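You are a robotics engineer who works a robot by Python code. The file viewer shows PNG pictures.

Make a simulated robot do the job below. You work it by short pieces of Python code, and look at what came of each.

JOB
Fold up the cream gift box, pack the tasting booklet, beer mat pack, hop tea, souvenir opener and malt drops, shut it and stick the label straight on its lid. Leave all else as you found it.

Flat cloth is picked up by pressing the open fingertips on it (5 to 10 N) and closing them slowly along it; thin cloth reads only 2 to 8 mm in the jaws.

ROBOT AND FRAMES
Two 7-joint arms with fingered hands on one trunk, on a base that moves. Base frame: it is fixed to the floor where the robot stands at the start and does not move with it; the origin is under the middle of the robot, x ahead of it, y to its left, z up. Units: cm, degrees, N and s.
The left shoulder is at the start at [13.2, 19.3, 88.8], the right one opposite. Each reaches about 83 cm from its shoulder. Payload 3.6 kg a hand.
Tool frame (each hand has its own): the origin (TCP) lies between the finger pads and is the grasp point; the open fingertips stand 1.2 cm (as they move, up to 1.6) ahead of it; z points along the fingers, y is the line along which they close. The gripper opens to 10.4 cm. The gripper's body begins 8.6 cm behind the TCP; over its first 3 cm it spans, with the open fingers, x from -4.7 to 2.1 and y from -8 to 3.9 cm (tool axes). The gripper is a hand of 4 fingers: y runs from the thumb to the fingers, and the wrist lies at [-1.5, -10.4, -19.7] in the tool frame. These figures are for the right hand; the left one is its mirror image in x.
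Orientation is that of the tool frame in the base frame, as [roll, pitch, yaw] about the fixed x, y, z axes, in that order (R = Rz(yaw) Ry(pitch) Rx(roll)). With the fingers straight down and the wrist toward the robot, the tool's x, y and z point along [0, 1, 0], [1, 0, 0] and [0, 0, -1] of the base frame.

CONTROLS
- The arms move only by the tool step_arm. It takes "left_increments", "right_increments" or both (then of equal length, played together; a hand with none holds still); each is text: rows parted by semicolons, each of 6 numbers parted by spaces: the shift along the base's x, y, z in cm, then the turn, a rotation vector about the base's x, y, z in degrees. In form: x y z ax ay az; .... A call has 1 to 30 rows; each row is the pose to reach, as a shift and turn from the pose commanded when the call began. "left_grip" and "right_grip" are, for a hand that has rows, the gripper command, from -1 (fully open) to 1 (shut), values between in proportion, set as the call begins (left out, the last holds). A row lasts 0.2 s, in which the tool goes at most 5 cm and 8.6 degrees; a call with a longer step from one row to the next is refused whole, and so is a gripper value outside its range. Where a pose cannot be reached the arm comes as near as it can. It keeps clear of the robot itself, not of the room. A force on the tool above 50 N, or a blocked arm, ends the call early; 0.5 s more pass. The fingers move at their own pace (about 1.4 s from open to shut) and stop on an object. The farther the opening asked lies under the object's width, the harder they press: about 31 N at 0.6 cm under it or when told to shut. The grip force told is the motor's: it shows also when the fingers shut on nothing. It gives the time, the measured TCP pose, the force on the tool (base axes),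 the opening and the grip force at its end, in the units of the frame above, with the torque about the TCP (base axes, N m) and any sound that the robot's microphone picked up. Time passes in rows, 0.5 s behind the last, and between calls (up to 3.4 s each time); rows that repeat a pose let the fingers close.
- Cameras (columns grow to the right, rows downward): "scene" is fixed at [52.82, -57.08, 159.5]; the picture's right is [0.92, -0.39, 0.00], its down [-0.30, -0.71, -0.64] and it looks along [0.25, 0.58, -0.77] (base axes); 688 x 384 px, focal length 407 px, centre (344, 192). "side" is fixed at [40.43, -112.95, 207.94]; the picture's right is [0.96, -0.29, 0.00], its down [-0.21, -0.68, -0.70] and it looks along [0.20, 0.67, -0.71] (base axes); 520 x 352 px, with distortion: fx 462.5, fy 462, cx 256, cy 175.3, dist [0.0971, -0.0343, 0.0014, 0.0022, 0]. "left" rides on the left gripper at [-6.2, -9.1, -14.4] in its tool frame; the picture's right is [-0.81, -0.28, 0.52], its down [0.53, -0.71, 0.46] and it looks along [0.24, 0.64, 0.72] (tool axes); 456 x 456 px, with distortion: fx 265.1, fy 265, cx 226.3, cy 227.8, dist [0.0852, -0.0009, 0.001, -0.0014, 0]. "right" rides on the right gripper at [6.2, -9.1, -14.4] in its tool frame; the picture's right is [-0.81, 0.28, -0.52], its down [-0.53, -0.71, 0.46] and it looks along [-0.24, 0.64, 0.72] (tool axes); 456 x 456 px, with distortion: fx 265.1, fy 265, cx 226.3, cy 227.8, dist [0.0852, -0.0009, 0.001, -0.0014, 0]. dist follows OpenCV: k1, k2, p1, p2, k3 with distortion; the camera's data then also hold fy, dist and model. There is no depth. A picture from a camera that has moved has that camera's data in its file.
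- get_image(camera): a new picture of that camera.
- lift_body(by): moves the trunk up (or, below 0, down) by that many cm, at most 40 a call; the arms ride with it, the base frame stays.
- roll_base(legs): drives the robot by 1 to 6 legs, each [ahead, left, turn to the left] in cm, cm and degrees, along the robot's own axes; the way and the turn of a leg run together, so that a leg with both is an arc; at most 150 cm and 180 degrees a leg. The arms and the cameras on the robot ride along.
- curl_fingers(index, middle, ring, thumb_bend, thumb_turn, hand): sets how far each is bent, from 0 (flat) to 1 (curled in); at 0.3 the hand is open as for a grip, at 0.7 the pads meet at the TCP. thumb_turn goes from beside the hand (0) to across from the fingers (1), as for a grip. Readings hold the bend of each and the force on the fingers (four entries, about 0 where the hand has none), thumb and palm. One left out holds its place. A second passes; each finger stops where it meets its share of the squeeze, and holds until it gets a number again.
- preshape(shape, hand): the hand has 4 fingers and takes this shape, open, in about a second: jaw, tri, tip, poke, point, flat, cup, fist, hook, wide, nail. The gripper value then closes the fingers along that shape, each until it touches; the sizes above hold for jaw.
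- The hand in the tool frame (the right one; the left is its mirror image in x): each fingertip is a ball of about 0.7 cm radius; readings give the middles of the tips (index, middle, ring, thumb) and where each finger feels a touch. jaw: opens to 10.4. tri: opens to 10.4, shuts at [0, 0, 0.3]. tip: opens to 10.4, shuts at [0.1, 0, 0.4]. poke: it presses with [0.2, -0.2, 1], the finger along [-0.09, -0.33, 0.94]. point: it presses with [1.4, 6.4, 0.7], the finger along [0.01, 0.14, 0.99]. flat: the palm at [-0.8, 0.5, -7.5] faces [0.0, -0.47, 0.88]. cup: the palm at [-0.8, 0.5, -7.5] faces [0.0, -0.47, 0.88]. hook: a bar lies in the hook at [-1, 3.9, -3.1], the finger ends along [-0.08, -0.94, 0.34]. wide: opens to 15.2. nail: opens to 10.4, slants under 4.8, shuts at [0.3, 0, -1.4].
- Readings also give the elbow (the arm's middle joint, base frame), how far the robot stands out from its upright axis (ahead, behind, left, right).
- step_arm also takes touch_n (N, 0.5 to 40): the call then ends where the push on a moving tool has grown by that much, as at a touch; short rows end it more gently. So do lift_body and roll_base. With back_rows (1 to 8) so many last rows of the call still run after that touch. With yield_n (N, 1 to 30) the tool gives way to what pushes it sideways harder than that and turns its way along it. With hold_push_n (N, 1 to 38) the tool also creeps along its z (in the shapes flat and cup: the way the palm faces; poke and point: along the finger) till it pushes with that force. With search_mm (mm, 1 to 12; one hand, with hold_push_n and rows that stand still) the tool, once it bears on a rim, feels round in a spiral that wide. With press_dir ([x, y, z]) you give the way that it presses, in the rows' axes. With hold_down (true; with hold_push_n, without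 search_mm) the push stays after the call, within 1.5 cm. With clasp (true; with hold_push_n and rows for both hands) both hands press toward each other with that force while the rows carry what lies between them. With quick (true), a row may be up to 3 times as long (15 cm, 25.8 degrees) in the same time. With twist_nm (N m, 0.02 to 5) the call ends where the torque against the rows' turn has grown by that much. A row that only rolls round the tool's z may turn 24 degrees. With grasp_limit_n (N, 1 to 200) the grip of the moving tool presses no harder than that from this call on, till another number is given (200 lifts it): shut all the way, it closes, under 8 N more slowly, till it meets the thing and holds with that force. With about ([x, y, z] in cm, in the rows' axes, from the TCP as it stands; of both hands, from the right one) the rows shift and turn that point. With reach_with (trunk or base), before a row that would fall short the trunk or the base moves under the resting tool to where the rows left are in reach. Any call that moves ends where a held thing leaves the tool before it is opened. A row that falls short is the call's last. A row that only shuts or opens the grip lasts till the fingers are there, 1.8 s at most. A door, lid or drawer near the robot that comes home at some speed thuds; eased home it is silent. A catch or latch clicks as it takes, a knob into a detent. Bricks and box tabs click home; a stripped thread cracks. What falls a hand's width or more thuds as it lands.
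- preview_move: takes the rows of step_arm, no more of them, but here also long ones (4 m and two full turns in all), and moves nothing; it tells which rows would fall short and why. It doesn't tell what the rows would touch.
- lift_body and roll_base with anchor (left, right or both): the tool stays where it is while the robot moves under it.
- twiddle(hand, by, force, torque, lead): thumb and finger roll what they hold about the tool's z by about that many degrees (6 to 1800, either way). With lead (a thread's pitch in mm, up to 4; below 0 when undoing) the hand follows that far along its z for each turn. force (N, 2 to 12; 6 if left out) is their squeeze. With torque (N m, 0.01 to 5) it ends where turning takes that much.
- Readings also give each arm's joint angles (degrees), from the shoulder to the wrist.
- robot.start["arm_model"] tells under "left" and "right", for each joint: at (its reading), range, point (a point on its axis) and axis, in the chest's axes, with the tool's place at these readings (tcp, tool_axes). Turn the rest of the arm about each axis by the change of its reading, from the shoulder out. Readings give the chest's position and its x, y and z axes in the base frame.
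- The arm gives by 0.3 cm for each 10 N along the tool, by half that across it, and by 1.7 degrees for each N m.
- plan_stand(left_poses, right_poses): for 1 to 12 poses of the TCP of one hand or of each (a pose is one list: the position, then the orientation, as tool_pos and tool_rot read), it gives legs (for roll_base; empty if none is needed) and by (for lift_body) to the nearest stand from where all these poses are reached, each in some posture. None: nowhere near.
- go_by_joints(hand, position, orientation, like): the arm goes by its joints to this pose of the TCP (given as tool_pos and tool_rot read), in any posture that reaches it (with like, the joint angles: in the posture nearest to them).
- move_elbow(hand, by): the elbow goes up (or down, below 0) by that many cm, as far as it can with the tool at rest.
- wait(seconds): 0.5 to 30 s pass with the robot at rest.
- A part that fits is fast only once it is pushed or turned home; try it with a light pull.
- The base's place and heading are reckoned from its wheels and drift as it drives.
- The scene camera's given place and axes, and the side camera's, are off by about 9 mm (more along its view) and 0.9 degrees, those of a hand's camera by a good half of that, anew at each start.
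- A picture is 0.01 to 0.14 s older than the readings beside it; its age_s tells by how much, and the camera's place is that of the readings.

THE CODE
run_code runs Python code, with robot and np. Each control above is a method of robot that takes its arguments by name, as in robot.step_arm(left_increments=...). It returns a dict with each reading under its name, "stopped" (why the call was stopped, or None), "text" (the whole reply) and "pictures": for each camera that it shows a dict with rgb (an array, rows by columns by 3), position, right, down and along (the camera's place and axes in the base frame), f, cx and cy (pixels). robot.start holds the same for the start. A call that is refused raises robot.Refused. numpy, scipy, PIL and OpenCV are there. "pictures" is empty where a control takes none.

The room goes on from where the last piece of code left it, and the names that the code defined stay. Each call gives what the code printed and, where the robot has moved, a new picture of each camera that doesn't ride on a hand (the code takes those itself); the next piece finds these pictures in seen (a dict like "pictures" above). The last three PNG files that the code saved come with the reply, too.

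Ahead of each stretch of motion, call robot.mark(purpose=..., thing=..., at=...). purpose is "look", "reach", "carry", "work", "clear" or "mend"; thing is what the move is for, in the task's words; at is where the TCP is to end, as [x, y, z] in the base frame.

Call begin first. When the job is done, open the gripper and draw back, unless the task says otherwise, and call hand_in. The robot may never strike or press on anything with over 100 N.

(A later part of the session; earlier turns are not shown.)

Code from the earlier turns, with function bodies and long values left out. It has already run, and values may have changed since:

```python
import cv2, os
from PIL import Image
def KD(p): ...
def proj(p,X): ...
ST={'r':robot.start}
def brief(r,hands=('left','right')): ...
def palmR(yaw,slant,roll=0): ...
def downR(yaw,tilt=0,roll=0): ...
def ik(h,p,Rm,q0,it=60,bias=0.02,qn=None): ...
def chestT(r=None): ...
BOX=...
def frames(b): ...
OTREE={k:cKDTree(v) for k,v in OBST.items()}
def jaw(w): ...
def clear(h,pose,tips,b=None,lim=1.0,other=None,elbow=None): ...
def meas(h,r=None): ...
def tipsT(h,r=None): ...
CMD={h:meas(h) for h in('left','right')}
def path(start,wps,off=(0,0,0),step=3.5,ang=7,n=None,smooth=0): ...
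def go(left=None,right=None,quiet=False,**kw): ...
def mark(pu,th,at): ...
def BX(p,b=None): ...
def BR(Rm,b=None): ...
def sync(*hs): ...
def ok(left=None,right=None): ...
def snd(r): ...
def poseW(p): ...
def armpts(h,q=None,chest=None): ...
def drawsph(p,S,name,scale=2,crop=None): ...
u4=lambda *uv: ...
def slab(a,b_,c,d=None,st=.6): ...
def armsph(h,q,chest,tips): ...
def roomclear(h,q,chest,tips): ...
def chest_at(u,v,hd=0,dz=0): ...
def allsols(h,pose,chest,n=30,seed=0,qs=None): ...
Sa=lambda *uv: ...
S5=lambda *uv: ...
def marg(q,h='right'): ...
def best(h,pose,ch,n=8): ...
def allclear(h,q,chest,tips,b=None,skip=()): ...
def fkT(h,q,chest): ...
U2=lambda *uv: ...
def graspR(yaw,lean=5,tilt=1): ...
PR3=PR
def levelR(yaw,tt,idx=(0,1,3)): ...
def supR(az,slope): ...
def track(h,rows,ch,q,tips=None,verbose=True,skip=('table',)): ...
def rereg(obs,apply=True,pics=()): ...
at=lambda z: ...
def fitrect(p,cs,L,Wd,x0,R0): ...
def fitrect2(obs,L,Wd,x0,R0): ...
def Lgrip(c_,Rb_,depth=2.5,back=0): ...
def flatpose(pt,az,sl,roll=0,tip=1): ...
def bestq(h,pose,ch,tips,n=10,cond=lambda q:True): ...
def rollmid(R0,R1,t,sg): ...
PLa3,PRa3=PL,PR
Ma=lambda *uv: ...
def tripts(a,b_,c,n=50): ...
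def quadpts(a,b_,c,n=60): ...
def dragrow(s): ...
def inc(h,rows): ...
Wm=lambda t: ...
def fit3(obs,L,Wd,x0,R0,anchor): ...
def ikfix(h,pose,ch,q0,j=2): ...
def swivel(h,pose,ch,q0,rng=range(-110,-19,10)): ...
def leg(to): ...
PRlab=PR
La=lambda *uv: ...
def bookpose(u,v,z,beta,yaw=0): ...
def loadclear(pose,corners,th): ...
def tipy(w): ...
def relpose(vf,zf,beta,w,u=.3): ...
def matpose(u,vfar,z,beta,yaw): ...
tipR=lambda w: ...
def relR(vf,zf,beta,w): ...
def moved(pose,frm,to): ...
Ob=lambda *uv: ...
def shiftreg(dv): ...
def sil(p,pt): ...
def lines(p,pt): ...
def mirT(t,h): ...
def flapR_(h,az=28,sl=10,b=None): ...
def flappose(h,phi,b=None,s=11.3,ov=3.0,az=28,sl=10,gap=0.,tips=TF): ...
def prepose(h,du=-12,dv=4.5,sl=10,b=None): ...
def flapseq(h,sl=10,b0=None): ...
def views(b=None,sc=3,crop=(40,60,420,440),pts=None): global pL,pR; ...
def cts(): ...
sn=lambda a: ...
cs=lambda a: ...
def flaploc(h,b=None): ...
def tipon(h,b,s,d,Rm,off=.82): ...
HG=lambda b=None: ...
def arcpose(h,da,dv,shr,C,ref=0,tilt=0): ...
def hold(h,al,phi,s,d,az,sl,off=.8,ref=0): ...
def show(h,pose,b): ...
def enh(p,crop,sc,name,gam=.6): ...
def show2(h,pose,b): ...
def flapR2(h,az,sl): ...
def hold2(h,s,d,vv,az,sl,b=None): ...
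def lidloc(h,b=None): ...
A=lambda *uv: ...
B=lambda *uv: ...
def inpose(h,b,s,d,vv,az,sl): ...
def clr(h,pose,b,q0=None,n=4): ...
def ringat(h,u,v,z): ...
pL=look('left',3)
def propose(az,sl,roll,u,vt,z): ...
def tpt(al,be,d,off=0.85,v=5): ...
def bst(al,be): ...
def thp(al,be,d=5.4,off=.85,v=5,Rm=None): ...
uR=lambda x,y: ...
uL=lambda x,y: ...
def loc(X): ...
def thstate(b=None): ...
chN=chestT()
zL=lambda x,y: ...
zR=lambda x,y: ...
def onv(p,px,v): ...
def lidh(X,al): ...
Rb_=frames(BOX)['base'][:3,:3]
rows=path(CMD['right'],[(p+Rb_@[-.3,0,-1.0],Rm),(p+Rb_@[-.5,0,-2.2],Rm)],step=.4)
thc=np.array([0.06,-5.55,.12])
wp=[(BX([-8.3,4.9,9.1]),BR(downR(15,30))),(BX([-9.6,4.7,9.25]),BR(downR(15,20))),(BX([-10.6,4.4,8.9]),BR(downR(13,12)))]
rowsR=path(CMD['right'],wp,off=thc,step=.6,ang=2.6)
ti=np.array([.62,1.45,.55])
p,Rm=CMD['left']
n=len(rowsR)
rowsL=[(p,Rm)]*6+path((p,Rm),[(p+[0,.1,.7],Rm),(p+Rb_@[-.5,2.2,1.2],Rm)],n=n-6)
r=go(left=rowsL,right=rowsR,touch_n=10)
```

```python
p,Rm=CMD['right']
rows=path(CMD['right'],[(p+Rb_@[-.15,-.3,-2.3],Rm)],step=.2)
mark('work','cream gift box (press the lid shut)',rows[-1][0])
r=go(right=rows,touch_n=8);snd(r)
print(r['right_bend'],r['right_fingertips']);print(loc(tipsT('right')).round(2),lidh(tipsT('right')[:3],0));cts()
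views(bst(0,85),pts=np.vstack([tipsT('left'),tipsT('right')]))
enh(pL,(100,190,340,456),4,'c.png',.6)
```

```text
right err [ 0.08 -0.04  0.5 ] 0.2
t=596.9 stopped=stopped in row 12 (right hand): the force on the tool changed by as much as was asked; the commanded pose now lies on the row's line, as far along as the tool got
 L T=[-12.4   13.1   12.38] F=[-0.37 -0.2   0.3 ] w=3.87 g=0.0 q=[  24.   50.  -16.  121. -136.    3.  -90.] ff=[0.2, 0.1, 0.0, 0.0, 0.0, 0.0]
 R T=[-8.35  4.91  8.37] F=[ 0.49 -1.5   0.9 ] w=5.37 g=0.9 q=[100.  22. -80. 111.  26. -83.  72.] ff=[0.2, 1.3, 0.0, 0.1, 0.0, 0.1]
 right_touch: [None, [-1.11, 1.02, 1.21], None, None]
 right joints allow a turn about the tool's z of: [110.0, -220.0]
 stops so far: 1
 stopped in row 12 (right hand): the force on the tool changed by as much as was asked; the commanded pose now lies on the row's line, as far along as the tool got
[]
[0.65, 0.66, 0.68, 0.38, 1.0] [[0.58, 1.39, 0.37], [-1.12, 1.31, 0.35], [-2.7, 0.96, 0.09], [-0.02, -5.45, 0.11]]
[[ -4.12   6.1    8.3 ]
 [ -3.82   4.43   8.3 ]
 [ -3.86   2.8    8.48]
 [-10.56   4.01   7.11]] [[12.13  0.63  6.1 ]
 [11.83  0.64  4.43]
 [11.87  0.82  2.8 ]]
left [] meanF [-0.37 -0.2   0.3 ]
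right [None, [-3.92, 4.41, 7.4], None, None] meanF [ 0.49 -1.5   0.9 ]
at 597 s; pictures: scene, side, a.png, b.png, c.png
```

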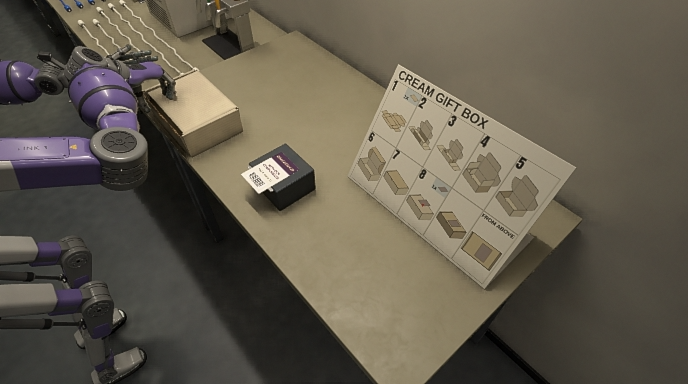

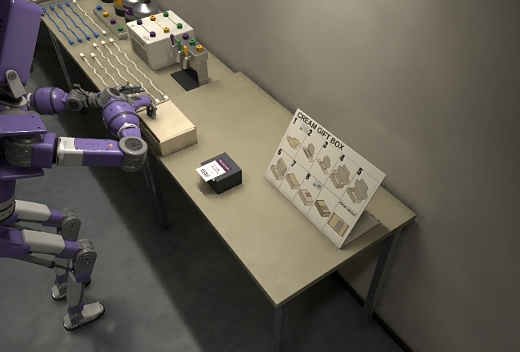

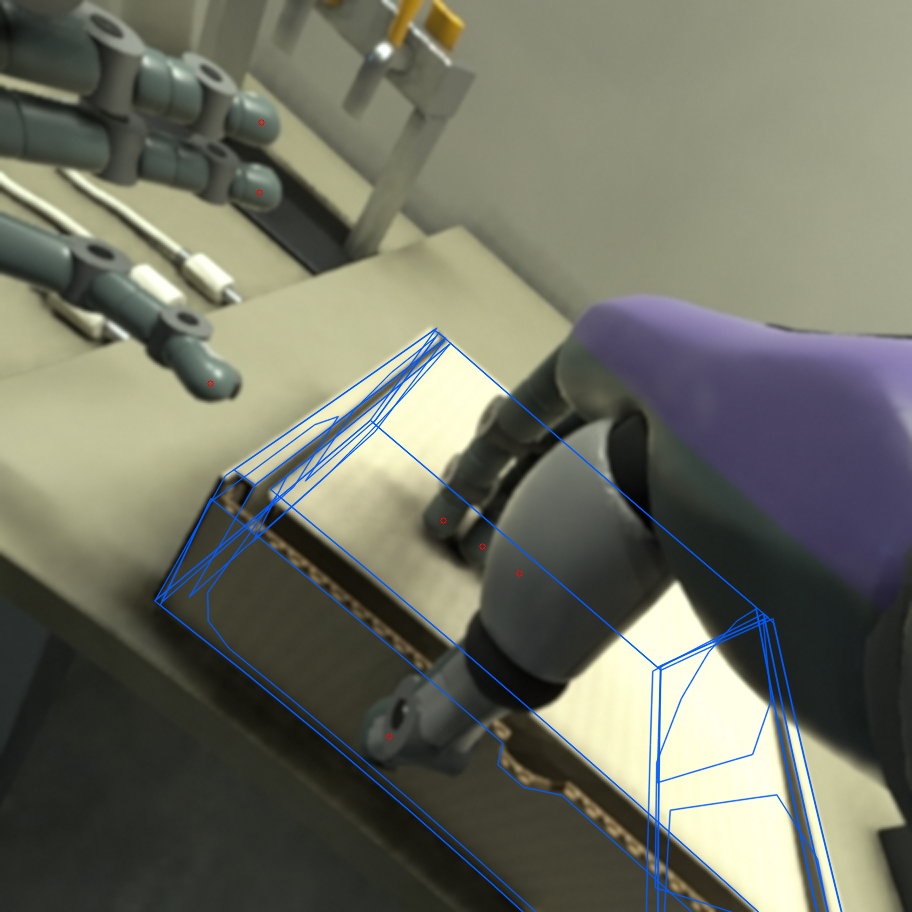

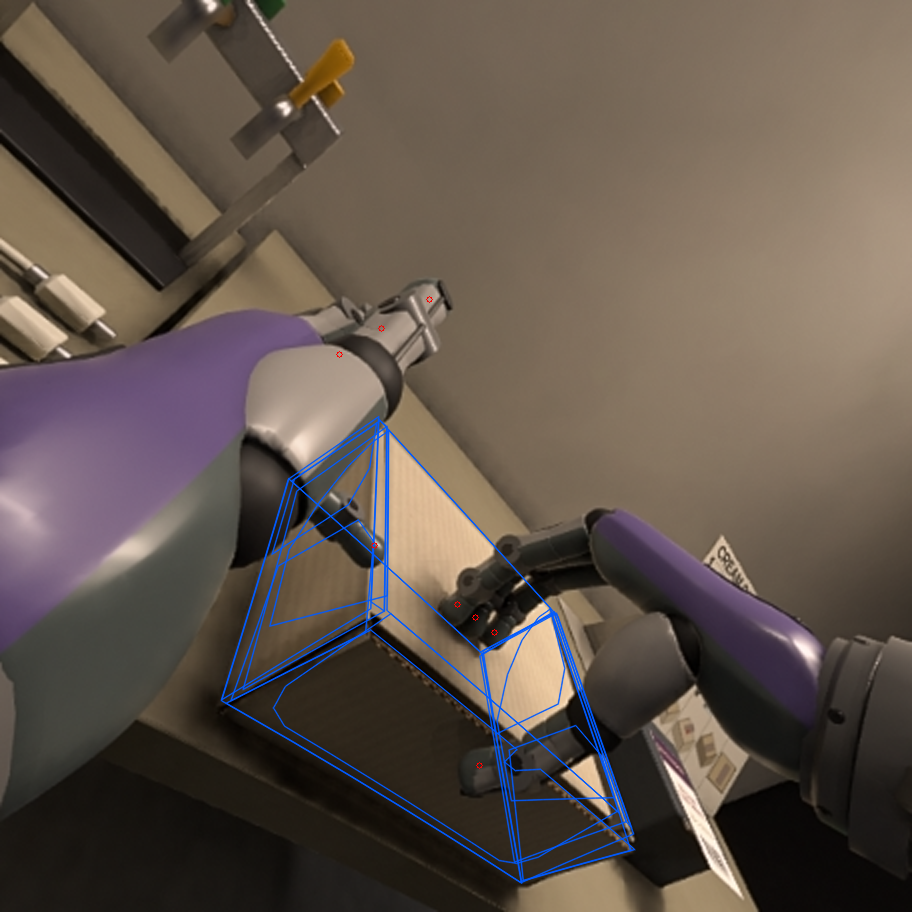

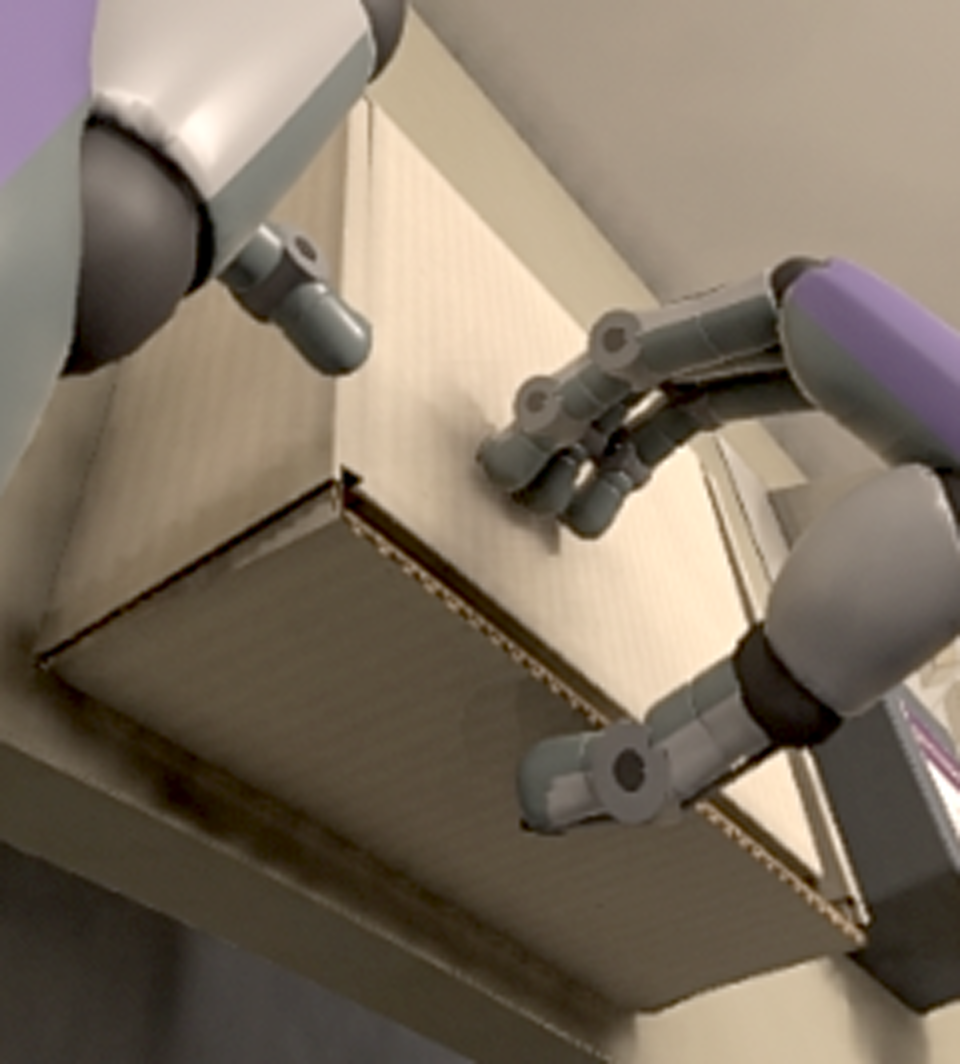

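```python
BOX.update(lid=180-90.9+1,tuck=85)
LAB=np.array([[-7.0,-33.4,7.2],[4.5,-33.5,7.2],[4.5,-41.0,7.2],[-7.1,-40.9,7.2]])
for nm,p in(('a',PRlab),('b',PLa3)):
    U=proj(p,LAB);print(U.round(0),p['position'])
    c=U.mean(0);x0,y0=np.clip(c-75,0,456-150).astype(int);enh(p,(x0,y0,x0+150,y0+150),6,nm+'.png',.8)
Image.fromarray(cv2.resize(PR3['rgb'],None,fx=2.5,fy=2.5,interpolation=cv2.INTER_CUBIC)).save('c.png')
```

```text
[[195. 155.]
 [ 88. 132.]
 [ 56.  40.]
 [195.  68.]] [-14.99 -47.08  30.1 ]
[[218.  92.]
 [307.  17.]
 [323.  81.]
 [246. 138.]] [ -7.09 -18.05  39.21]
at 597 s; pictures: a.png, b.png, c.png
```

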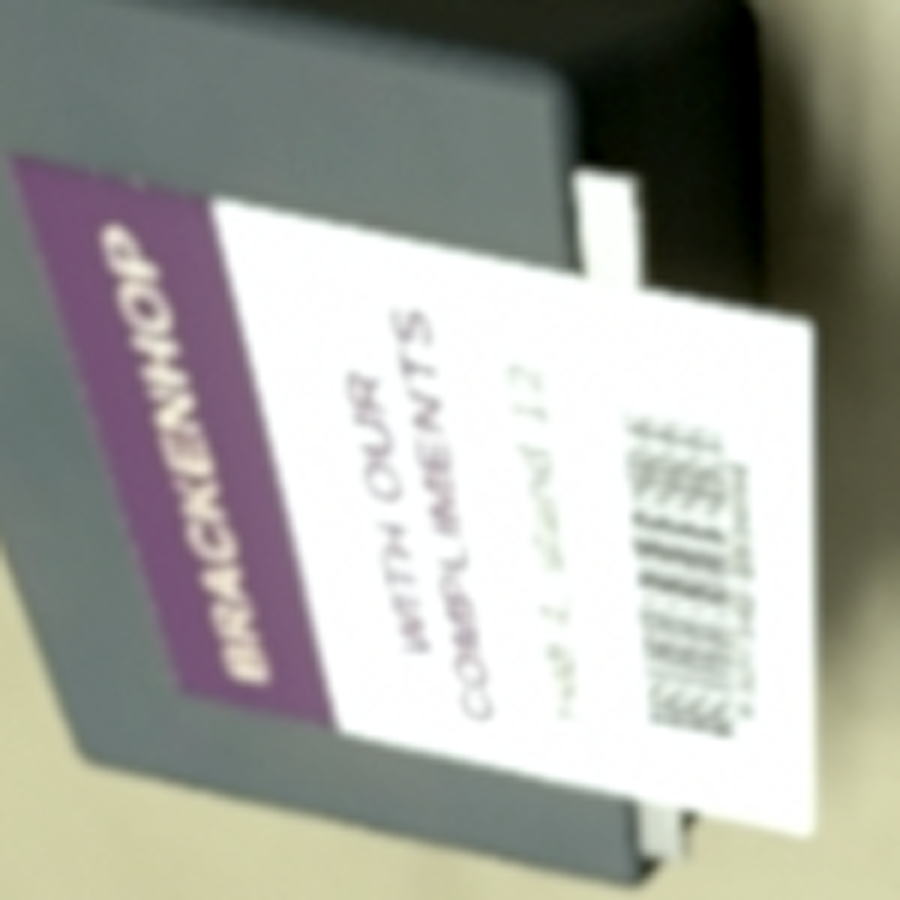

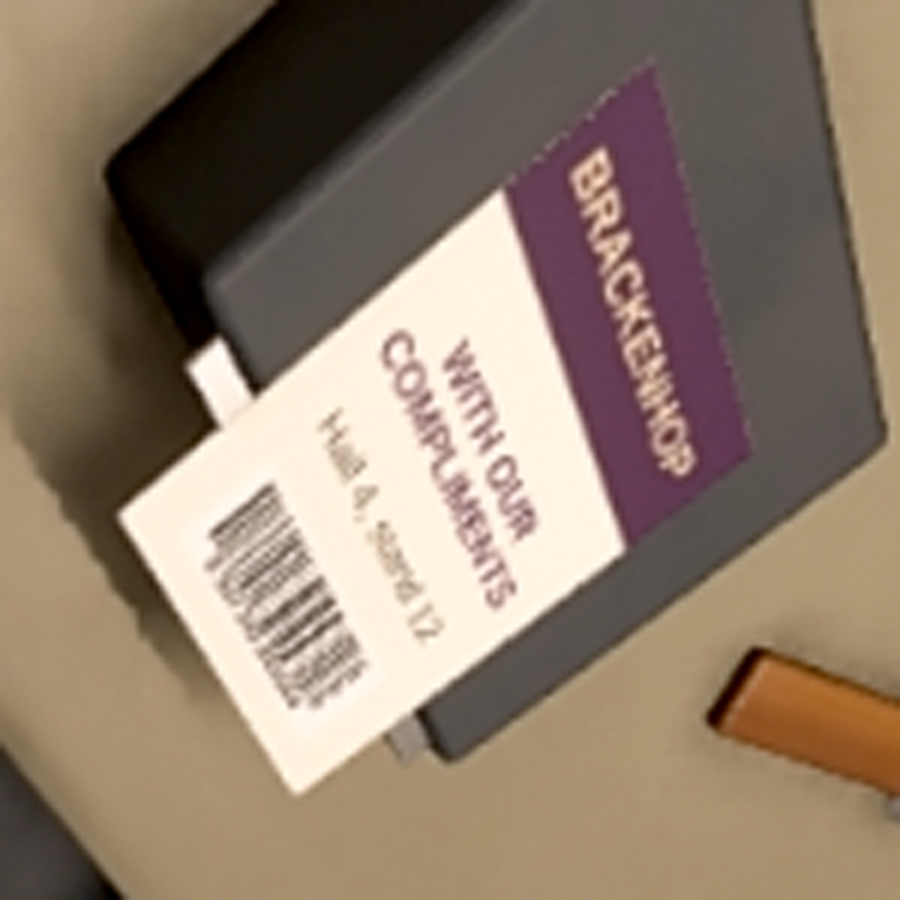

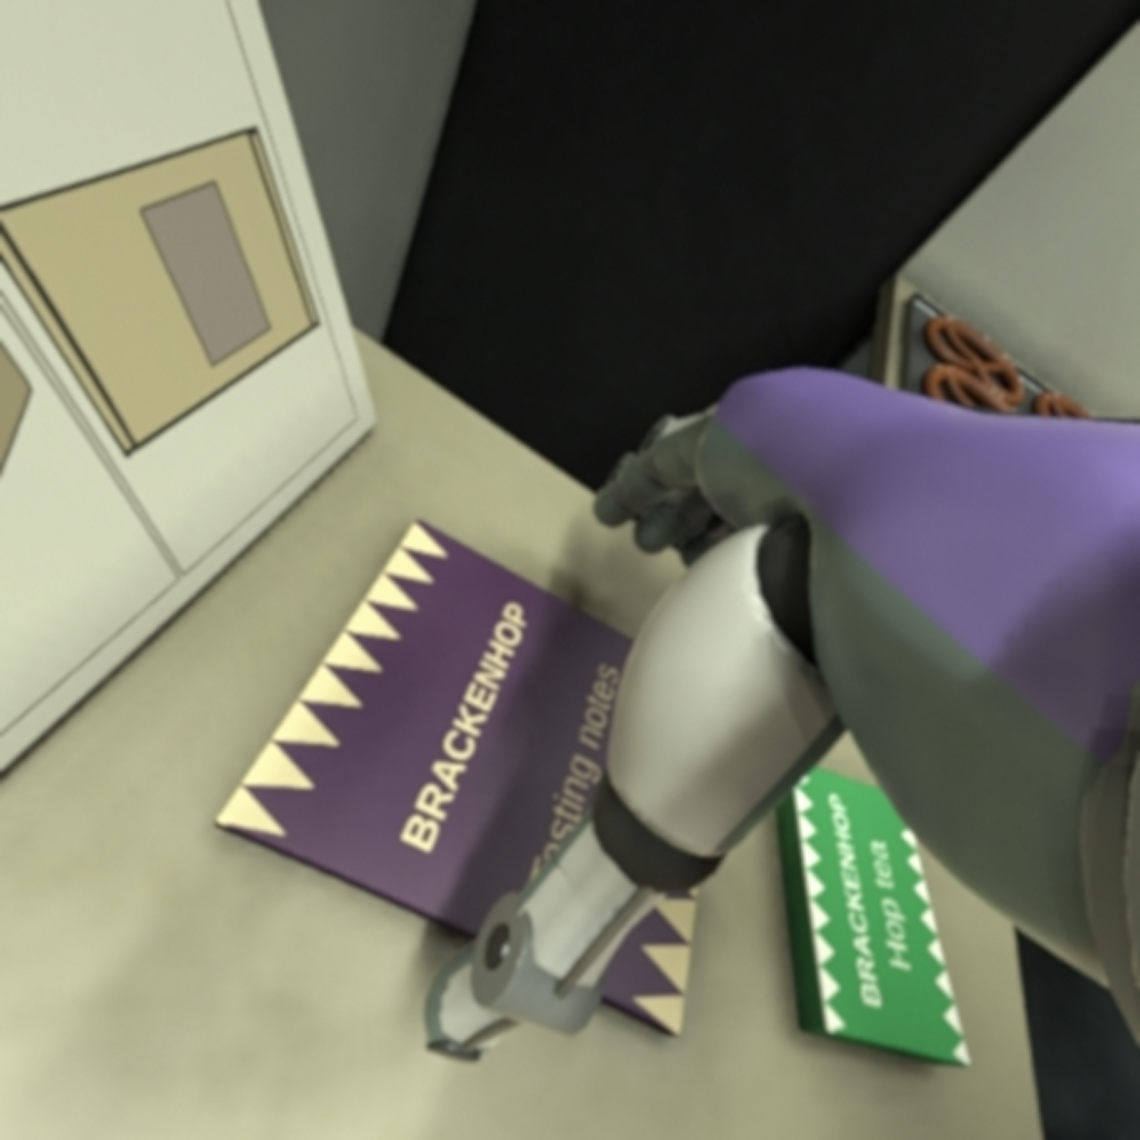

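```python
K,D=KD(PR3)
und=lambda P:cv2.undistortPoints((np.array(P,float)[:,None]+.5)/2.5-.5,K,D)[:,0]
Hh=cv2.getPerspectiveTransform(und([(-14,213),(257,128),(319,324),(128,455)]).astype(np.float32),np.float32([[8.25,12.2],[8.25,-12.2],[-8.25,-12.2],[-8.25,12.2]]))
print(cv2.perspectiveTransform(und([(141,209),(216,182),(270,329),(213,366),(135,449),(248,131)])[:,None],Hh)[:,0].round(1))
qR=np.array(ST['r']['right_joint angles']);chN=chestT()
print(OTREE.keys())
for tilt in(90,80):
  for yaw in(0,-10):
    Rg=downR(yaw,tilt);pg=np.array([-5.9,-37.2,7.2])
    ss=allsols('right',(pg,Rg),chN,14)
    print(tilt,yaw)
    for q in sorted(ss,key=lambda q:-marg(q))[:5]:print('   ',q.round(0),round(marg(q)),allclear('right',q,chN,jaw(3)))
```

```text
[[  5.9   2.1]
 [  5.8  -5.7]
 [ -6.   -5.7]
 [ -6.    1.9]
 [ -8.2  11.5]
 [  8.3 -11. ]]
dict_keys(['disp', 'label', 'tower', 'cooler', 'table', 'table2', 'board'])
90 0
    [ 32.  38. -13.  77.  40.  54.  -1.] 61 [(1.1, 'disp', 'th'), (1.3, 'label', 'idx'), (3.4, 'table', 'cuff')]
    [ 46.  54. -49.  77.  70.  71. -14.] 44 [(1.1, 'disp', 'th'), (1.3, 'label', 'idx'), (3.4, 'table', 'cuff')]
    [ 41.   1.  39.  77. -43.  56.  50.] 24 [(1.1, 'disp', 'th'), (1.3, 'label', 'idx'), (3.4, 'table', 'cuff')]
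    [  44.   -3.   45.   77.  128.  -60. -126.] 20 [(1.1, 'disp', 'th'), (1.3, 'label', 'idx'), (3.4, 'table', 'cuff')]
    [  55.  -10.   63.   77.  109.  -72. -119.] 13 [(1.1, 'disp', 'th'), (1.3, 'label', 'idx'), (3.4, 'table', 'cuff')]
90 -10
    [ 30.  31.  -8.  81.  43.  51. -14.] 54 [(1.1, 'disp', 'th'), (1.3, 'label', 'idx'), (3.4, 'table', 'cuff')]
    [ 39.  48. -37.  81.  71.  67. -26.] 48 [(1.1, 'disp', 'th'), (1.3, 'label', 'idx'), (3.4, 'table', 'cuff')]
    [ 41.  -6.  41.  81. -42.  50.  41.] 17 [(1.1, 'disp', 'th'), (1.3, 'label', 'idx'), (3.4, 'table', 'cuff')]
    [  36.   44.  -29.   81. -115.  -63.  156.] 16 [(1.1, 'disp', 'th'), (1.3, 'label', 'idx'), (3.4, 'table', 'cuff')]
    [  35.   43.  -27.   81. -117.  -62.  156.] 16 [(1.1, 'disp', 'th'), (1.3, 'label', 'idx'), (3.4, 'table', 'cuff')]
80 0
    [ 27.  42. -10.  88.  48.  40.  -7.] 56 [(1.2, 'label', 'idx'), (1.5, 'disp', 'th'), (4.4, 'table', 'th')]
    [ 45.  62. -51.  88.  81.  62. -21.] 53 [(1.2, 'label', 'idx'), (1.5, 'disp', 'th'), (4.4, 'table', 'th')]
    [ 36.   2.  36.  88. -54.  43.  63.] 25 [(1.2, 'label', 'idx'), (1.5, 'disp', 'th'), (4.4, 'table', 'th')]
    [  41.   -4.   45.   88.  113.  -50. -111.] 19 [(1.2, 'label', 'idx'), (1.5, 'disp', 'th'), (4.4, 'table', 'th')]
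    [  56.  -14.   66.   88.   93.  -68. -106.] 9 [(1.2, 'label', 'idx'), (1.5, 'disp', 'th'), (4.4, 'table', 'th')]
80 -10
    [ 37.  55. -38.  92.  85.  60. -36.] 52 [(1.2, 'label', 'idx'), (1.5, 'disp', 'th'), (4.4, 'table', 'th')]
    [ 25.  32.  -3.  92.  51.  35. -22.] 52 [(1.2, 'label', 'idx'), (1.5, 'disp', 'th'), (4.4, 'table', 'th')]
    [  28.   44.  -17.   92. -110.  -46.  148.] 24 [(1.2, 'label', 'idx'), (1.5, 'disp', 'th'), (4.4, 'table', 'th')]
    [  26.   38.  -11.   92. -118.  -41.  152.] 20 [(1.2, 'label', 'idx'), (1.5, 'disp', 'th'), (4.4, 'table', 'th')]
    [  41.  -11.   45.   92.  115.  -42. -120.] 12 [(1.2, 'label', 'idx'), (1.5, 'disp', 'th'), (4.4, 'table', 'th')]
at 597 s; pictures: none, as the robot has not moved
```

```python
CMD['right']=meas('right');p,Rm=CMD['right']
pw=np.array([-15.,-14,16.5]);Rw=downR(5,48)
rows=path(CMD['right'],[(p+[-.3,0,2.5],Rm),(p+[-2.5,-5,6.5],BR(downR(11,25))),(pw,Rw)],step=3,smooth=1)
TPc=np.array(ST['r']['right_fingertips'])
q=track('right',rows,chN,np.array(ST['r']['right_joint angles']),TPc)
print(ok(right=rows))
qg=np.array([32,38,-13,77,40,54,-1.]);pp=np.array([-14.,-37.2,7.6]);Rg=downR(0,88)
qp,e=ik('right',chN[1].T@(pp-chN[0]),chN[1].T@Rg,qg);print(qp.round(0),e)
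```

```text
0 [-8.9  4.1 10.9] [102.  23. -78. 115.  27. -86.  72.]  [(2.2, 'front', 'th'), (2.7, 'lid', 'mid')]
   1 [-9.8  2.4 12.9] [102.  27. -79. 122.  22. -88.  75.]  [(3.8, 'front', 'th'), (4.9, 'lid', 'mid')]
   2 [-10.7   0.   14.4] [101.  32. -79. 129.  16. -89.  77.]  [(5.0, 'front', 'th'), (6.1, 'lid', 'th')]
   3 [-11.6  -2.6  15.1] [100.  38. -80. 135.  10. -89.  79.]  [(5.7, 'front', 'th'), (6.9, 'lid', 'th')]
   4 [-12.5  -5.5  15.5] [ 98.  44. -82. 140.   3. -88.  81.]  [(6.1, 'front', 'th'), (7.3, 'lid', 'th')]
   5 [-13.3  -8.3  15.8] [ 97.  50. -85. 144.  -5. -85.  84.]  [(6.2, 'front', 'th'), (7.1, 'earFR', 'th')]
   6 [-14.2 -11.2  16.2] [ 108.   56. -102.  144.  -15.  -82.   96.] IK 1.7 [(5.2, 'front', 'th'), (5.4, 'earFR', 'th')]
   7 [-15.  -14.   16.5] [ 121.   59. -124.  144.  -29.  -82.  110.] IK 2.5 [(5.2, 'front', 'th'), (5.4, 'earFR', 'th')]
right hand would fall short: row 7, 8 (row 7: joint 4 at its end (1 is at the shoulder); short by 3.2 cm and 5.0 degrees; the last pose is in reach with the trunk moved by 5.0 cm; with reach_with the robot looks for a place from which the rows are in reach)
right fingertips at the last pose, as now bent (base frame): [[41.7, 26.9, 97.4], [42.3, 25.3, 97.4], [42.4, 23.6, 97.4], [37.5, 24.5, 92.5]]
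False
[12. 42. -4. 94. 45. 54. -5.] 2.8164721358444866e-06
at 597 s; pictures: scene, side
```

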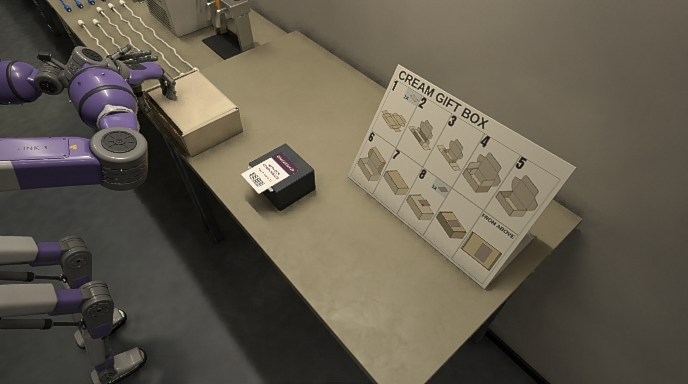

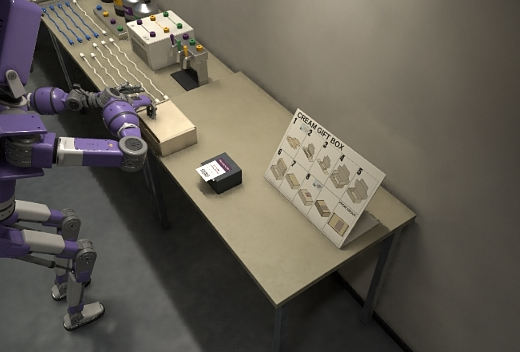

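```python
pw=np.array([-9.5,-15,16.]);Rw=downR(3,50)
rows=path(CMD['right'],[(p+[-.3,0,2.5],Rm),(p+[-1,-5,6.0],BR(downR(10,25))),(pw,Rw)],step=3,smooth=1)
q0=track('right',rows,chN,np.array(ST['r']['right_joint angles']),TPc,verbose=False)
print(ok(right=rows))
pp=np.array([-13.,-37.2,8.2]);Rg=downR(0,86)
qp,e=ik('right',chN[1].T@(pp-chN[0]),chN[1].T@Rg,qg);print(qp.round(0),e)
for t in np.linspace(0,1,11):
    q=q0+(qp-q0)*t;P_,R_,pt=fkT('right',q,chN);print(round(t,1),P_.round(1),q.round(0),allclear('right',q,chN,TPc))
```

```text
7 [ -9.5 -15.   16. ] [ 89.  61. -84. 139. -24. -72.  92.]  [(4.4, 'outR', 'th'), (4.5, 'front', 'th')]
True
[13. 43. -3. 96. 46. 50. -6.] 3.3405522652984616e-06
0.0 [ -9.5 -15.   16. ] [ 89.  61. -84. 139. -24. -72.  92.] [(4.4, 'outR', 'th'), (4.5, 'front', 'th'), (4.5, 's1R', 'th')]
0.1 [ -9.1 -12.5  12.1] [ 82.  60. -76. 134. -17. -60.  82.] [(1.1, 'front', 'th'), (1.2, 'earFR', 'th'), (1.3, 'outR', 'th')]
0.2 [ -9.2 -10.3   9.2] [ 74.  58. -68. 130. -10. -48.  73.] [(0.4, 'earFR', 'th'), (0.4, 'front', 'th'), (1.0, 'outR', 'th')]
0.3 [-9.5 -8.6  7.3] [ 66.  56. -60. 126.  -3. -36.  63.] [(-0.3, 'lid', 'mid'), (0.1, 'flapR', 'ring'), (0.4, 's1R', 'ring')]
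0.4 [-9.7 -7.7  6.4] [ 59.  54. -52. 121.   4. -23.  53.] [(-0.6, 'lid', 'mid'), (0.7, 'front', 'th'), (0.8, 'tuck', 'idx')]
0.5 [-9.5 -8.   6.4] [ 51.  52. -44. 117.  11. -11.  43.] [(-0.5, 'lid', 'mid'), (0.2, 'front', 'th'), (0.7, 'flapR', 'ring')]
0.6 [ -9.  -10.    6.9] [ 43.  50. -36. 113.  18.   1.  33.] [(-0.6, 'front', 'th'), (-0.5, 'earFR', 'th'), (-0.5, 's1R', 'ring')]
0.7 [ -8.5 -13.9   7.7] [ 36.  48. -28. 108.  25.  13.  23.] [(0.5, 'outR', 'idx'), (0.5, 's1R', 'idx'), (0.8, 'earFR', 'idx')]
0.8 [ -8.5 -19.9   8.2] [ 28.  46. -20. 104.  32.  26.  13.] [(2.5, 'table', 'th'), (6.3, 'outR', 'idx'), (6.3, 's1R', 'idx')]
0.9 [ -9.7 -27.9   8.4] [ 20.  45. -12. 100.  39.  38.   4.] [(2.5, 'table', 'th'), (2.9, 'label', 'ring'), (4.6, 'disp', 'ring')]
1.0 [-13.  -37.2   8.2] [13. 43. -3. 96. 46. 50. -6.] [(2.3, 'table', 'th'), (5.3, 'label', 'idx'), (8.3, 'disp', 'idx')]
at 597 s; pictures: scene, side
```

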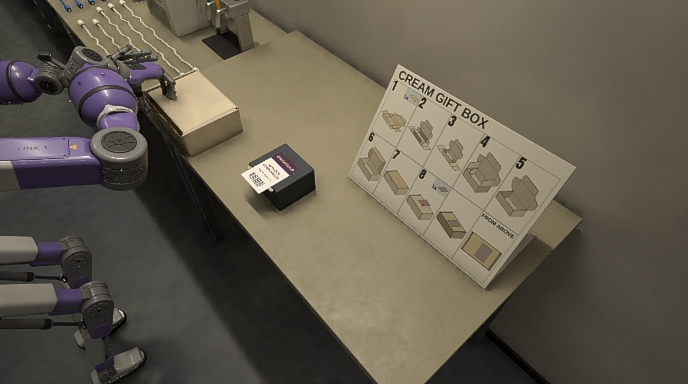

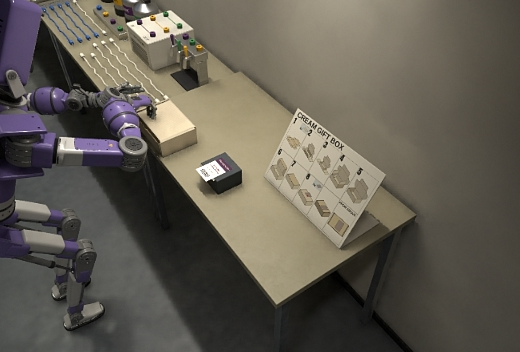

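```python
pp=np.array([-12.5,-37.2,8.0]);Rg=downR(0,86)
rows=path(CMD['right'],[(p+[-.3,0,2.5],Rm),(p+[-.5,-5,6.0],BR(downR(10,25))),(np.array([-9.,-16,14.5]),downR(3,55)),(np.array([-11.5,-28,11.]),downR(0,76)),(pp,Rg)],step=3.5,ang=7.5,smooth=2)
q0=track('right',rows,chN,np.array(ST['r']['right_joint angles']),jaw(4.5),skip=())
print(ok(right=rows))
pg=np.array([-5.9,-37.2,7.2])
rows2=path(rows[-1],[(pg,downR(0,90)),(pg+[-1.5,0,5],downR(0,85)),(np.array([-7.3,-2.3,13.5]),downR(-1,77)),(np.array([-7.3,-2.3,10.3]),downR(-1,77))],step=6,ang=10)
q1=track('right',rows2,chN,q0,jaw(0.1),skip=('label',))
```

```text
0 [-8.6  3.4 10.9] [102.  24. -79. 115.  26. -85.  73.]  [(1.6, 'front', 'th'), (2.0, 'lid', 'th')]
   1 [-8.8  1.2 12.8] [101.  29. -79. 122.  19. -86.  76.]  [(3.2, 'front', 'th'), (3.5, 'lid', 'th')]
   2 [-8.8 -1.7 13.9] [100.  35. -80. 128.  11. -85.  78.]  [(4.0, 'front', 'th'), (4.2, 'lid', 'th')]
   3 [-8.9 -4.9 14.3] [ 98.  41. -82. 132.   2. -83.  81.]  [(4.2, 'front', 'th'), (4.3, 'lid', 'th')]
   4 [-8.9 -8.2 14.4] [ 94.  48. -83. 135.  -9. -79.  84.]  [(4.1, 'front', 'th'), (4.2, 'lid', 'th')]
   5 [ -9.  -11.6  14.4] [ 90.  55. -85. 136. -20. -75.  89.]  [(3.5, 's1R', 'th'), (3.5, 's2R', 'th')]
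   6 [ -9.2 -14.9  14.2] [ 86.  61. -86. 135. -33. -71.  96.]  [(4.0, 'outR', 'th'), (4.0, 's1R', 'th')]
   7 [ -9.6 -18.2  13.7] [ 81.  65. -86. 133. -46. -69. 105.]  [(6.0, 'outR', 'th'), (6.0, 's1R', 'th')]
   8 [-10.1 -21.3  12.9] [ 77.  69. -87. 129. -58. -69. 115.]  [(8.6, 'outR', 'th'), (8.6, 's1R', 'th')]
   9 [-10.8 -24.5  12. ] [ 74.  71. -89. 124. -69. -72. 125.]  [(8.6, 'table', 'th'), (9.1, 'label', 'th')]
   10 [-11.3 -27.7  11.1] [ 71.  72. -89. 117. -78. -76. 134.]  [(6.5, 'label', 'th'), (7.5, 'table', 'th')]
   11 [-11.8 -30.8  10.1] [ 69.  73. -90. 111. -84. -80. 142.]  [(4.9, 'label', 'th'), (6.5, 'table', 'th')]
   12 [-12.2 -34.    9. ] [ 68.  72. -91. 103. -88. -84. 150.]  [(4.8, 'label', 'th'), (5.5, 'table', 'th')]
   13 [-12.5 -37.2   8. ] [ 66.  71. -91.  94. -90. -88. 157.]  [(4.4, 'table', 'th'), (5.3, 'label', 'th')]
True
   0 [ -7.  -37.2   7.3] [ 70.  62. -89.  80. -91. -86. 162.]  [(2.2, 'disp', 'th'), (4.3, 'table', 'thP')]
   1 [ -7.2 -37.2  11.5] [ 73.  70. -88.  93. -87. -79. 157.]  [(3.9, 'disp', 'th'), (7.4, 'table', 'cuff')]
   2 [ -7.4 -32.4  12.4] [ 73.  69. -88. 102. -84. -77. 147.]  [(4.7, 'disp', 'th'), (8.6, 'table', 'cuff')]
   3 [ -7.4 -26.9  12.6] [ 74.  65. -87. 108. -81. -77. 136.]  [(6.2, 'disp', 'th'), (9.0, 'table', 'cuff')]
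   4 [ -7.4 -21.3  12.8] [ 74.  59. -87. 112. -78. -78. 125.]  [(8.0, 'outR', 'thP'), (8.0, 's1R', 'thP')]
   5 [ -7.3 -15.8  13. ] [ 74.  51. -87. 114. -75. -79. 115.]  [(3.9, 'outR', 'thP'), (4.0, 's1R', 'thP')]
   6 [ -7.3 -10.2  13.2] [ 74.  42. -86. 114. -72. -81. 107.]  [(3.5, 'front', 'thP'), (3.8, 's1R', 'thP')]
   7 [-7.3 -4.7 13.4] [ 74.  33. -86. 112. -70. -83.  99.]  [(3.8, 'front', 'thP'), (4.2, 'lid', 'thP')]
   8 [-7.3 -2.3 10.3] [ 72.  28. -88. 105. -73. -84. 102.]  [(0.8, 'front', 'thP'), (1.2, 'lid', 'th')]
at 597 s; pictures: scene, side
```

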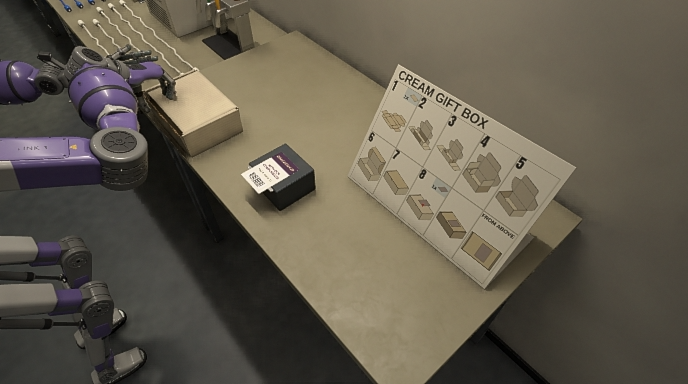

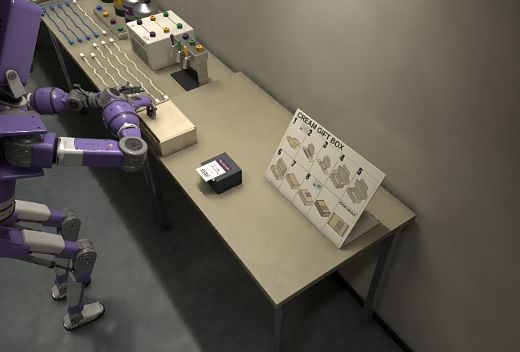

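```python
mark('clear','cream gift box',rows[2][0])
rowsA=path(CMD['right'],[(p+[-.3,0,2.5],Rm),(p+[-.5,-4,6.0],BR(downR(10,22)))],step=2.5,ang=7.5,smooth=1)
r=go(right=rowsA);snd(r)
views(BOX)
enh(pL,(100,190,340,456),4,'c.png',.6)
```

```text
right err [-0.02  0.04  0.15] 0.4
t=598.1 stopped=None
 L T=[-12.39  13.13  12.37] F=[0.21 0.36 0.  ] w=3.85 g=0.1 q=[  24.   50.  -16.  121. -136.    2.  -90.] ff=[0.0, 0.1, 0.1, 0.0, 0.1, 0.0]
 R T=[-8.87  0.95 14.52] F=[-0.09 -0.29  0.4 ] w=5.37 g=0.2 q=[103.  29. -78. 124.  20. -88.  76.] ff=[0.1, 0.0, 0.0, 0.0, 0.1, 0.0]
 right joints allow a turn about the tool's z of: [90.0, -240.0]
 stops so far: 1
[]
at 598 s; pictures: scene, side, a.png, b.png, c.png
```

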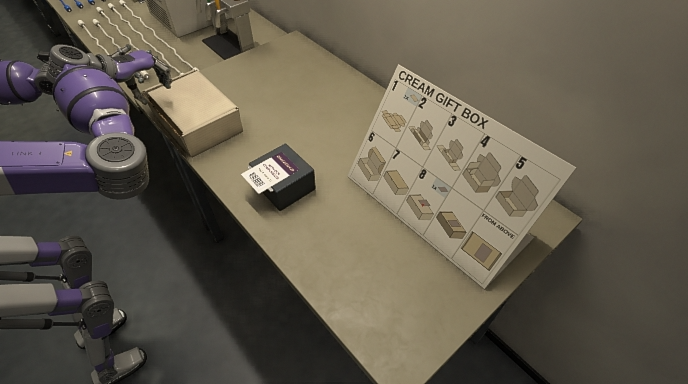

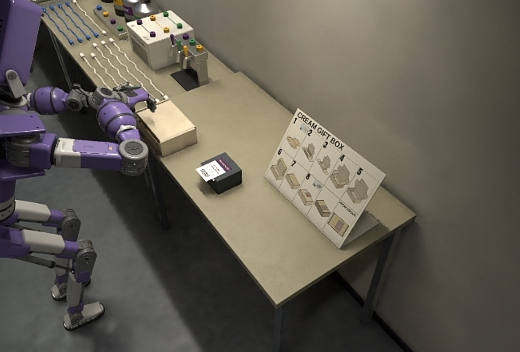

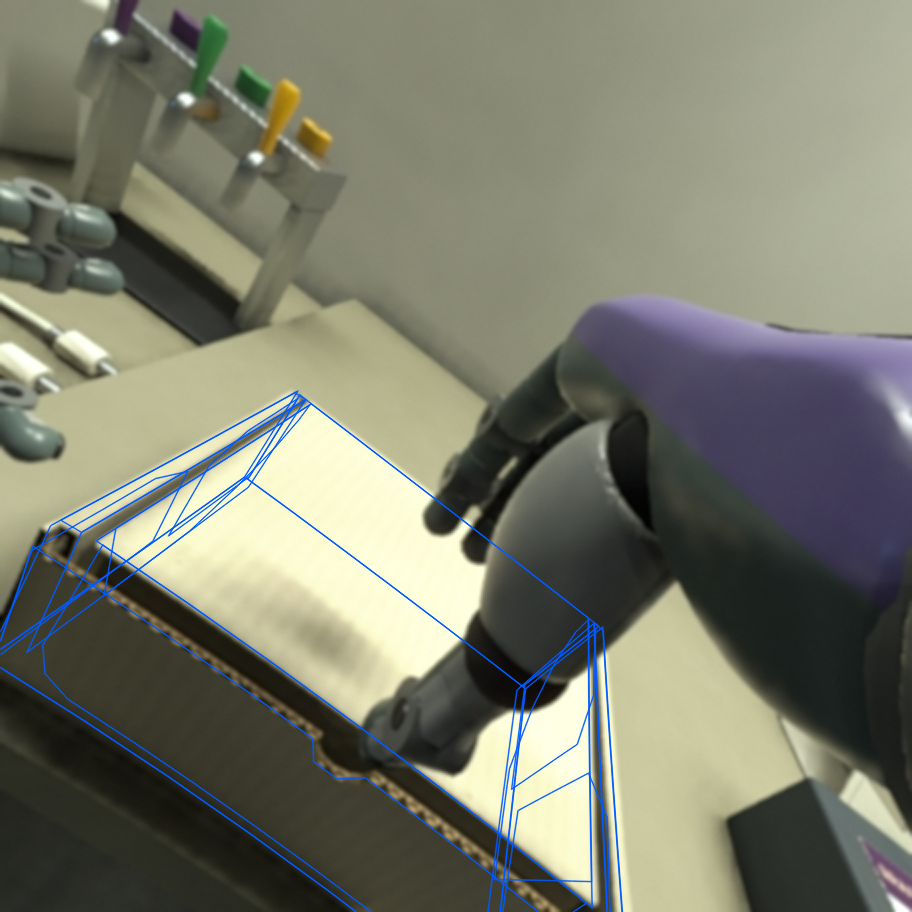

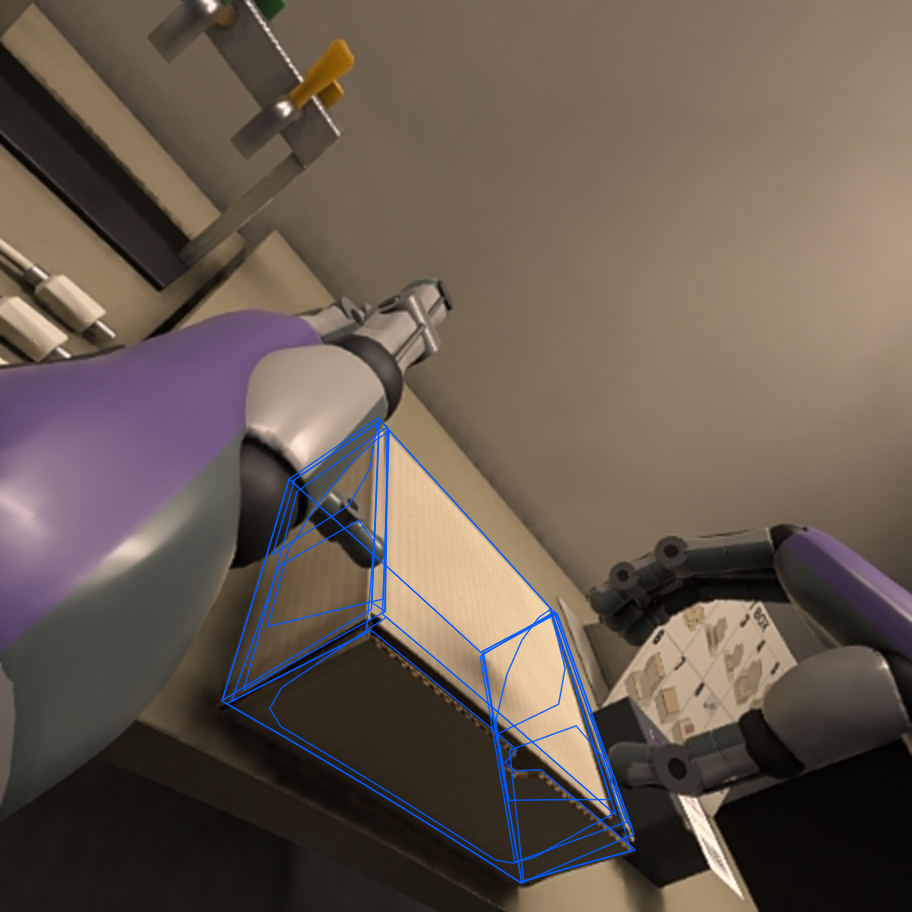

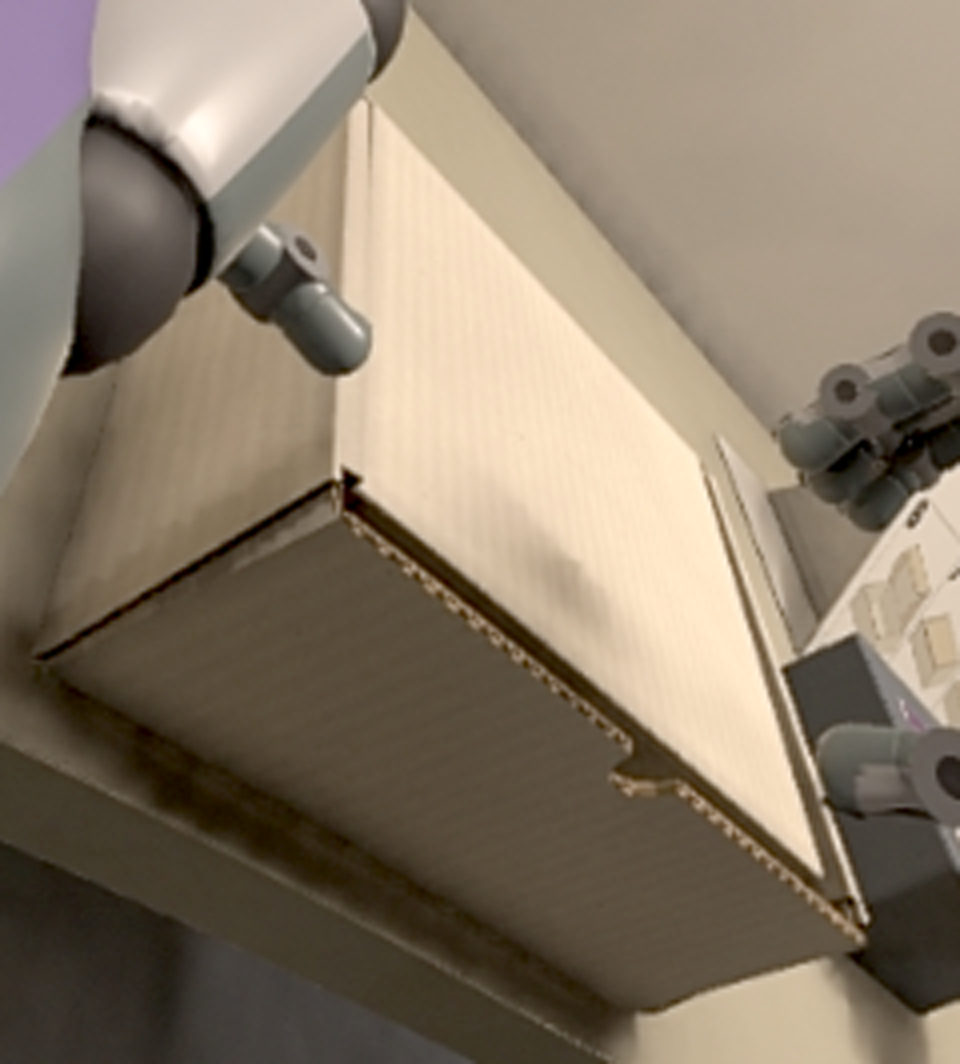

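```python
TL=np.array(ST['r']['left_fingertips'])*[-1,1,1];print(TL)
tr=np.array(ST['r']['left_fingertips'][2]);qL=np.array(ST['r']['left_joint angles']);chN=chestT()
placeR=(BX([-4.5,-1.85,10.2]),BR(downR(8,77)))
far=dict(BOX,z=-500)
for az,sl_,roll in((30,18,-60),(35,22,-55),(40,20,-45),(25,25,-65),(45,25,-60)):
    Rm=BR(palmR(-az,sl_,roll));pz=(BX([4.4,-.8,8.4])-Rm@tr,Rm);ph=(pz[0]+[0,0,5.5],Rm)
    rows=path(CMD['left'],[(CMD['left'][0]+[0,0,4],None),ph,pz],smooth=0)
    print(az,sl_,roll,'cam',loc(pz[0]+Rm@[-6.2,-9.1,-14.4]).round(1));q=track('left',rows,chN,qL,TL,verbose=False,skip=())
    N,S=armsph('left',q,chN,TL);Z=loc(S[:,:3]);over=(abs(Z[:,0])<9.5)&(abs(Z[:,1])<13.2)
    print('   low',sorted({(n,round(float((Z[over&(N==n),2]-S[over&(N==n),3]).min()-7.8),1)) for n in set(N[over])},key=lambda x:x[1])[:4], clear('left',pz,TL,far,6,(placeR,jaw(.1))).get('other'))
```

```text
[[ 1.2   9.64 -2.39]
 [-1.22 10.61 -1.97]
 [-2.95  2.29  0.18]
 [ 4.03  5.74 -4.73]]
30 18 -60 cam [[-8.5  5.2 23.3]]
   8 [-1.  -2.9 10.8] [  74.   30.  -47.   99. -137.   42. -107.]  [(0.1, 'lid', 'ring'), (2.5, 'back', 'ring')]
   low [(np.str_('ring'), -0.1), (np.str_('ringP'), 1.8), (np.str_('palm'), 3.7), (np.str_('mid'), 4.1)] ('thP', 'idx', 6.3)
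35 22 -55 cam [[-7.6  5.  24.2]]
   9 [-1.2 -2.9 10.6] [  82.   32.  -54.   95. -125.   43. -117.]  [(0.1, 'lid', 'ring'), (2.4, 'back', 'ring')]
   low [(np.str_('ring'), -0.1), (np.str_('ringP'), 2.1), (np.str_('mid'), 4.4), (np.str_('palm'), 4.5)] ('thP', 'idx', 6.9)
40 20 -45 cam [[-8.7  5.2 23.2]]
   10 [-1.7 -2.7 10.1] [  88.   35.  -62.   94. -117.   37. -130.]  [(0.1, 'lid', 'ring'), (2.6, 'back', 'ring')]
   low [(np.str_('ring'), -0.1), (np.str_('ringP'), 2.6), (np.str_('mid'), 5.0), (np.str_('palm'), 5.2)] ('thP', 'idx', 6.4)
25 25 -65 cam [[-6.9  4.  25. ]]
   8 [-0.5 -3.1 11.1] [  74.   25.  -43.   99. -141.   53.  -98.]  [(0.1, 'lid', 'ring'), (2.4, 'back', 'ringP')]
   low [(np.str_('ring'), -0.1), (np.str_('ringP'), 1.5), (np.str_('mid'), 3.3), (np.str_('midP'), 3.6)] ('thP', 'idx', 6.8)
45 25 -60 cam [[-5.2  7.  25. ]]
   9 [-1.2 -2.5 10.9] [  91.   33.  -62.   86.  -99.   40. -134.]  [(0.1, 'lid', 'ring'), (2.0, 'back', 'ring')]
   low [(np.str_('ring'), -0.1), (np.str_('ringP'), 1.8), (np.str_('palm'), 4.2), (np.str_('midP'), 4.3)] ('ring', 'idx', 7.4)
at 598 s; pictures: none, as the robot has not moved
```

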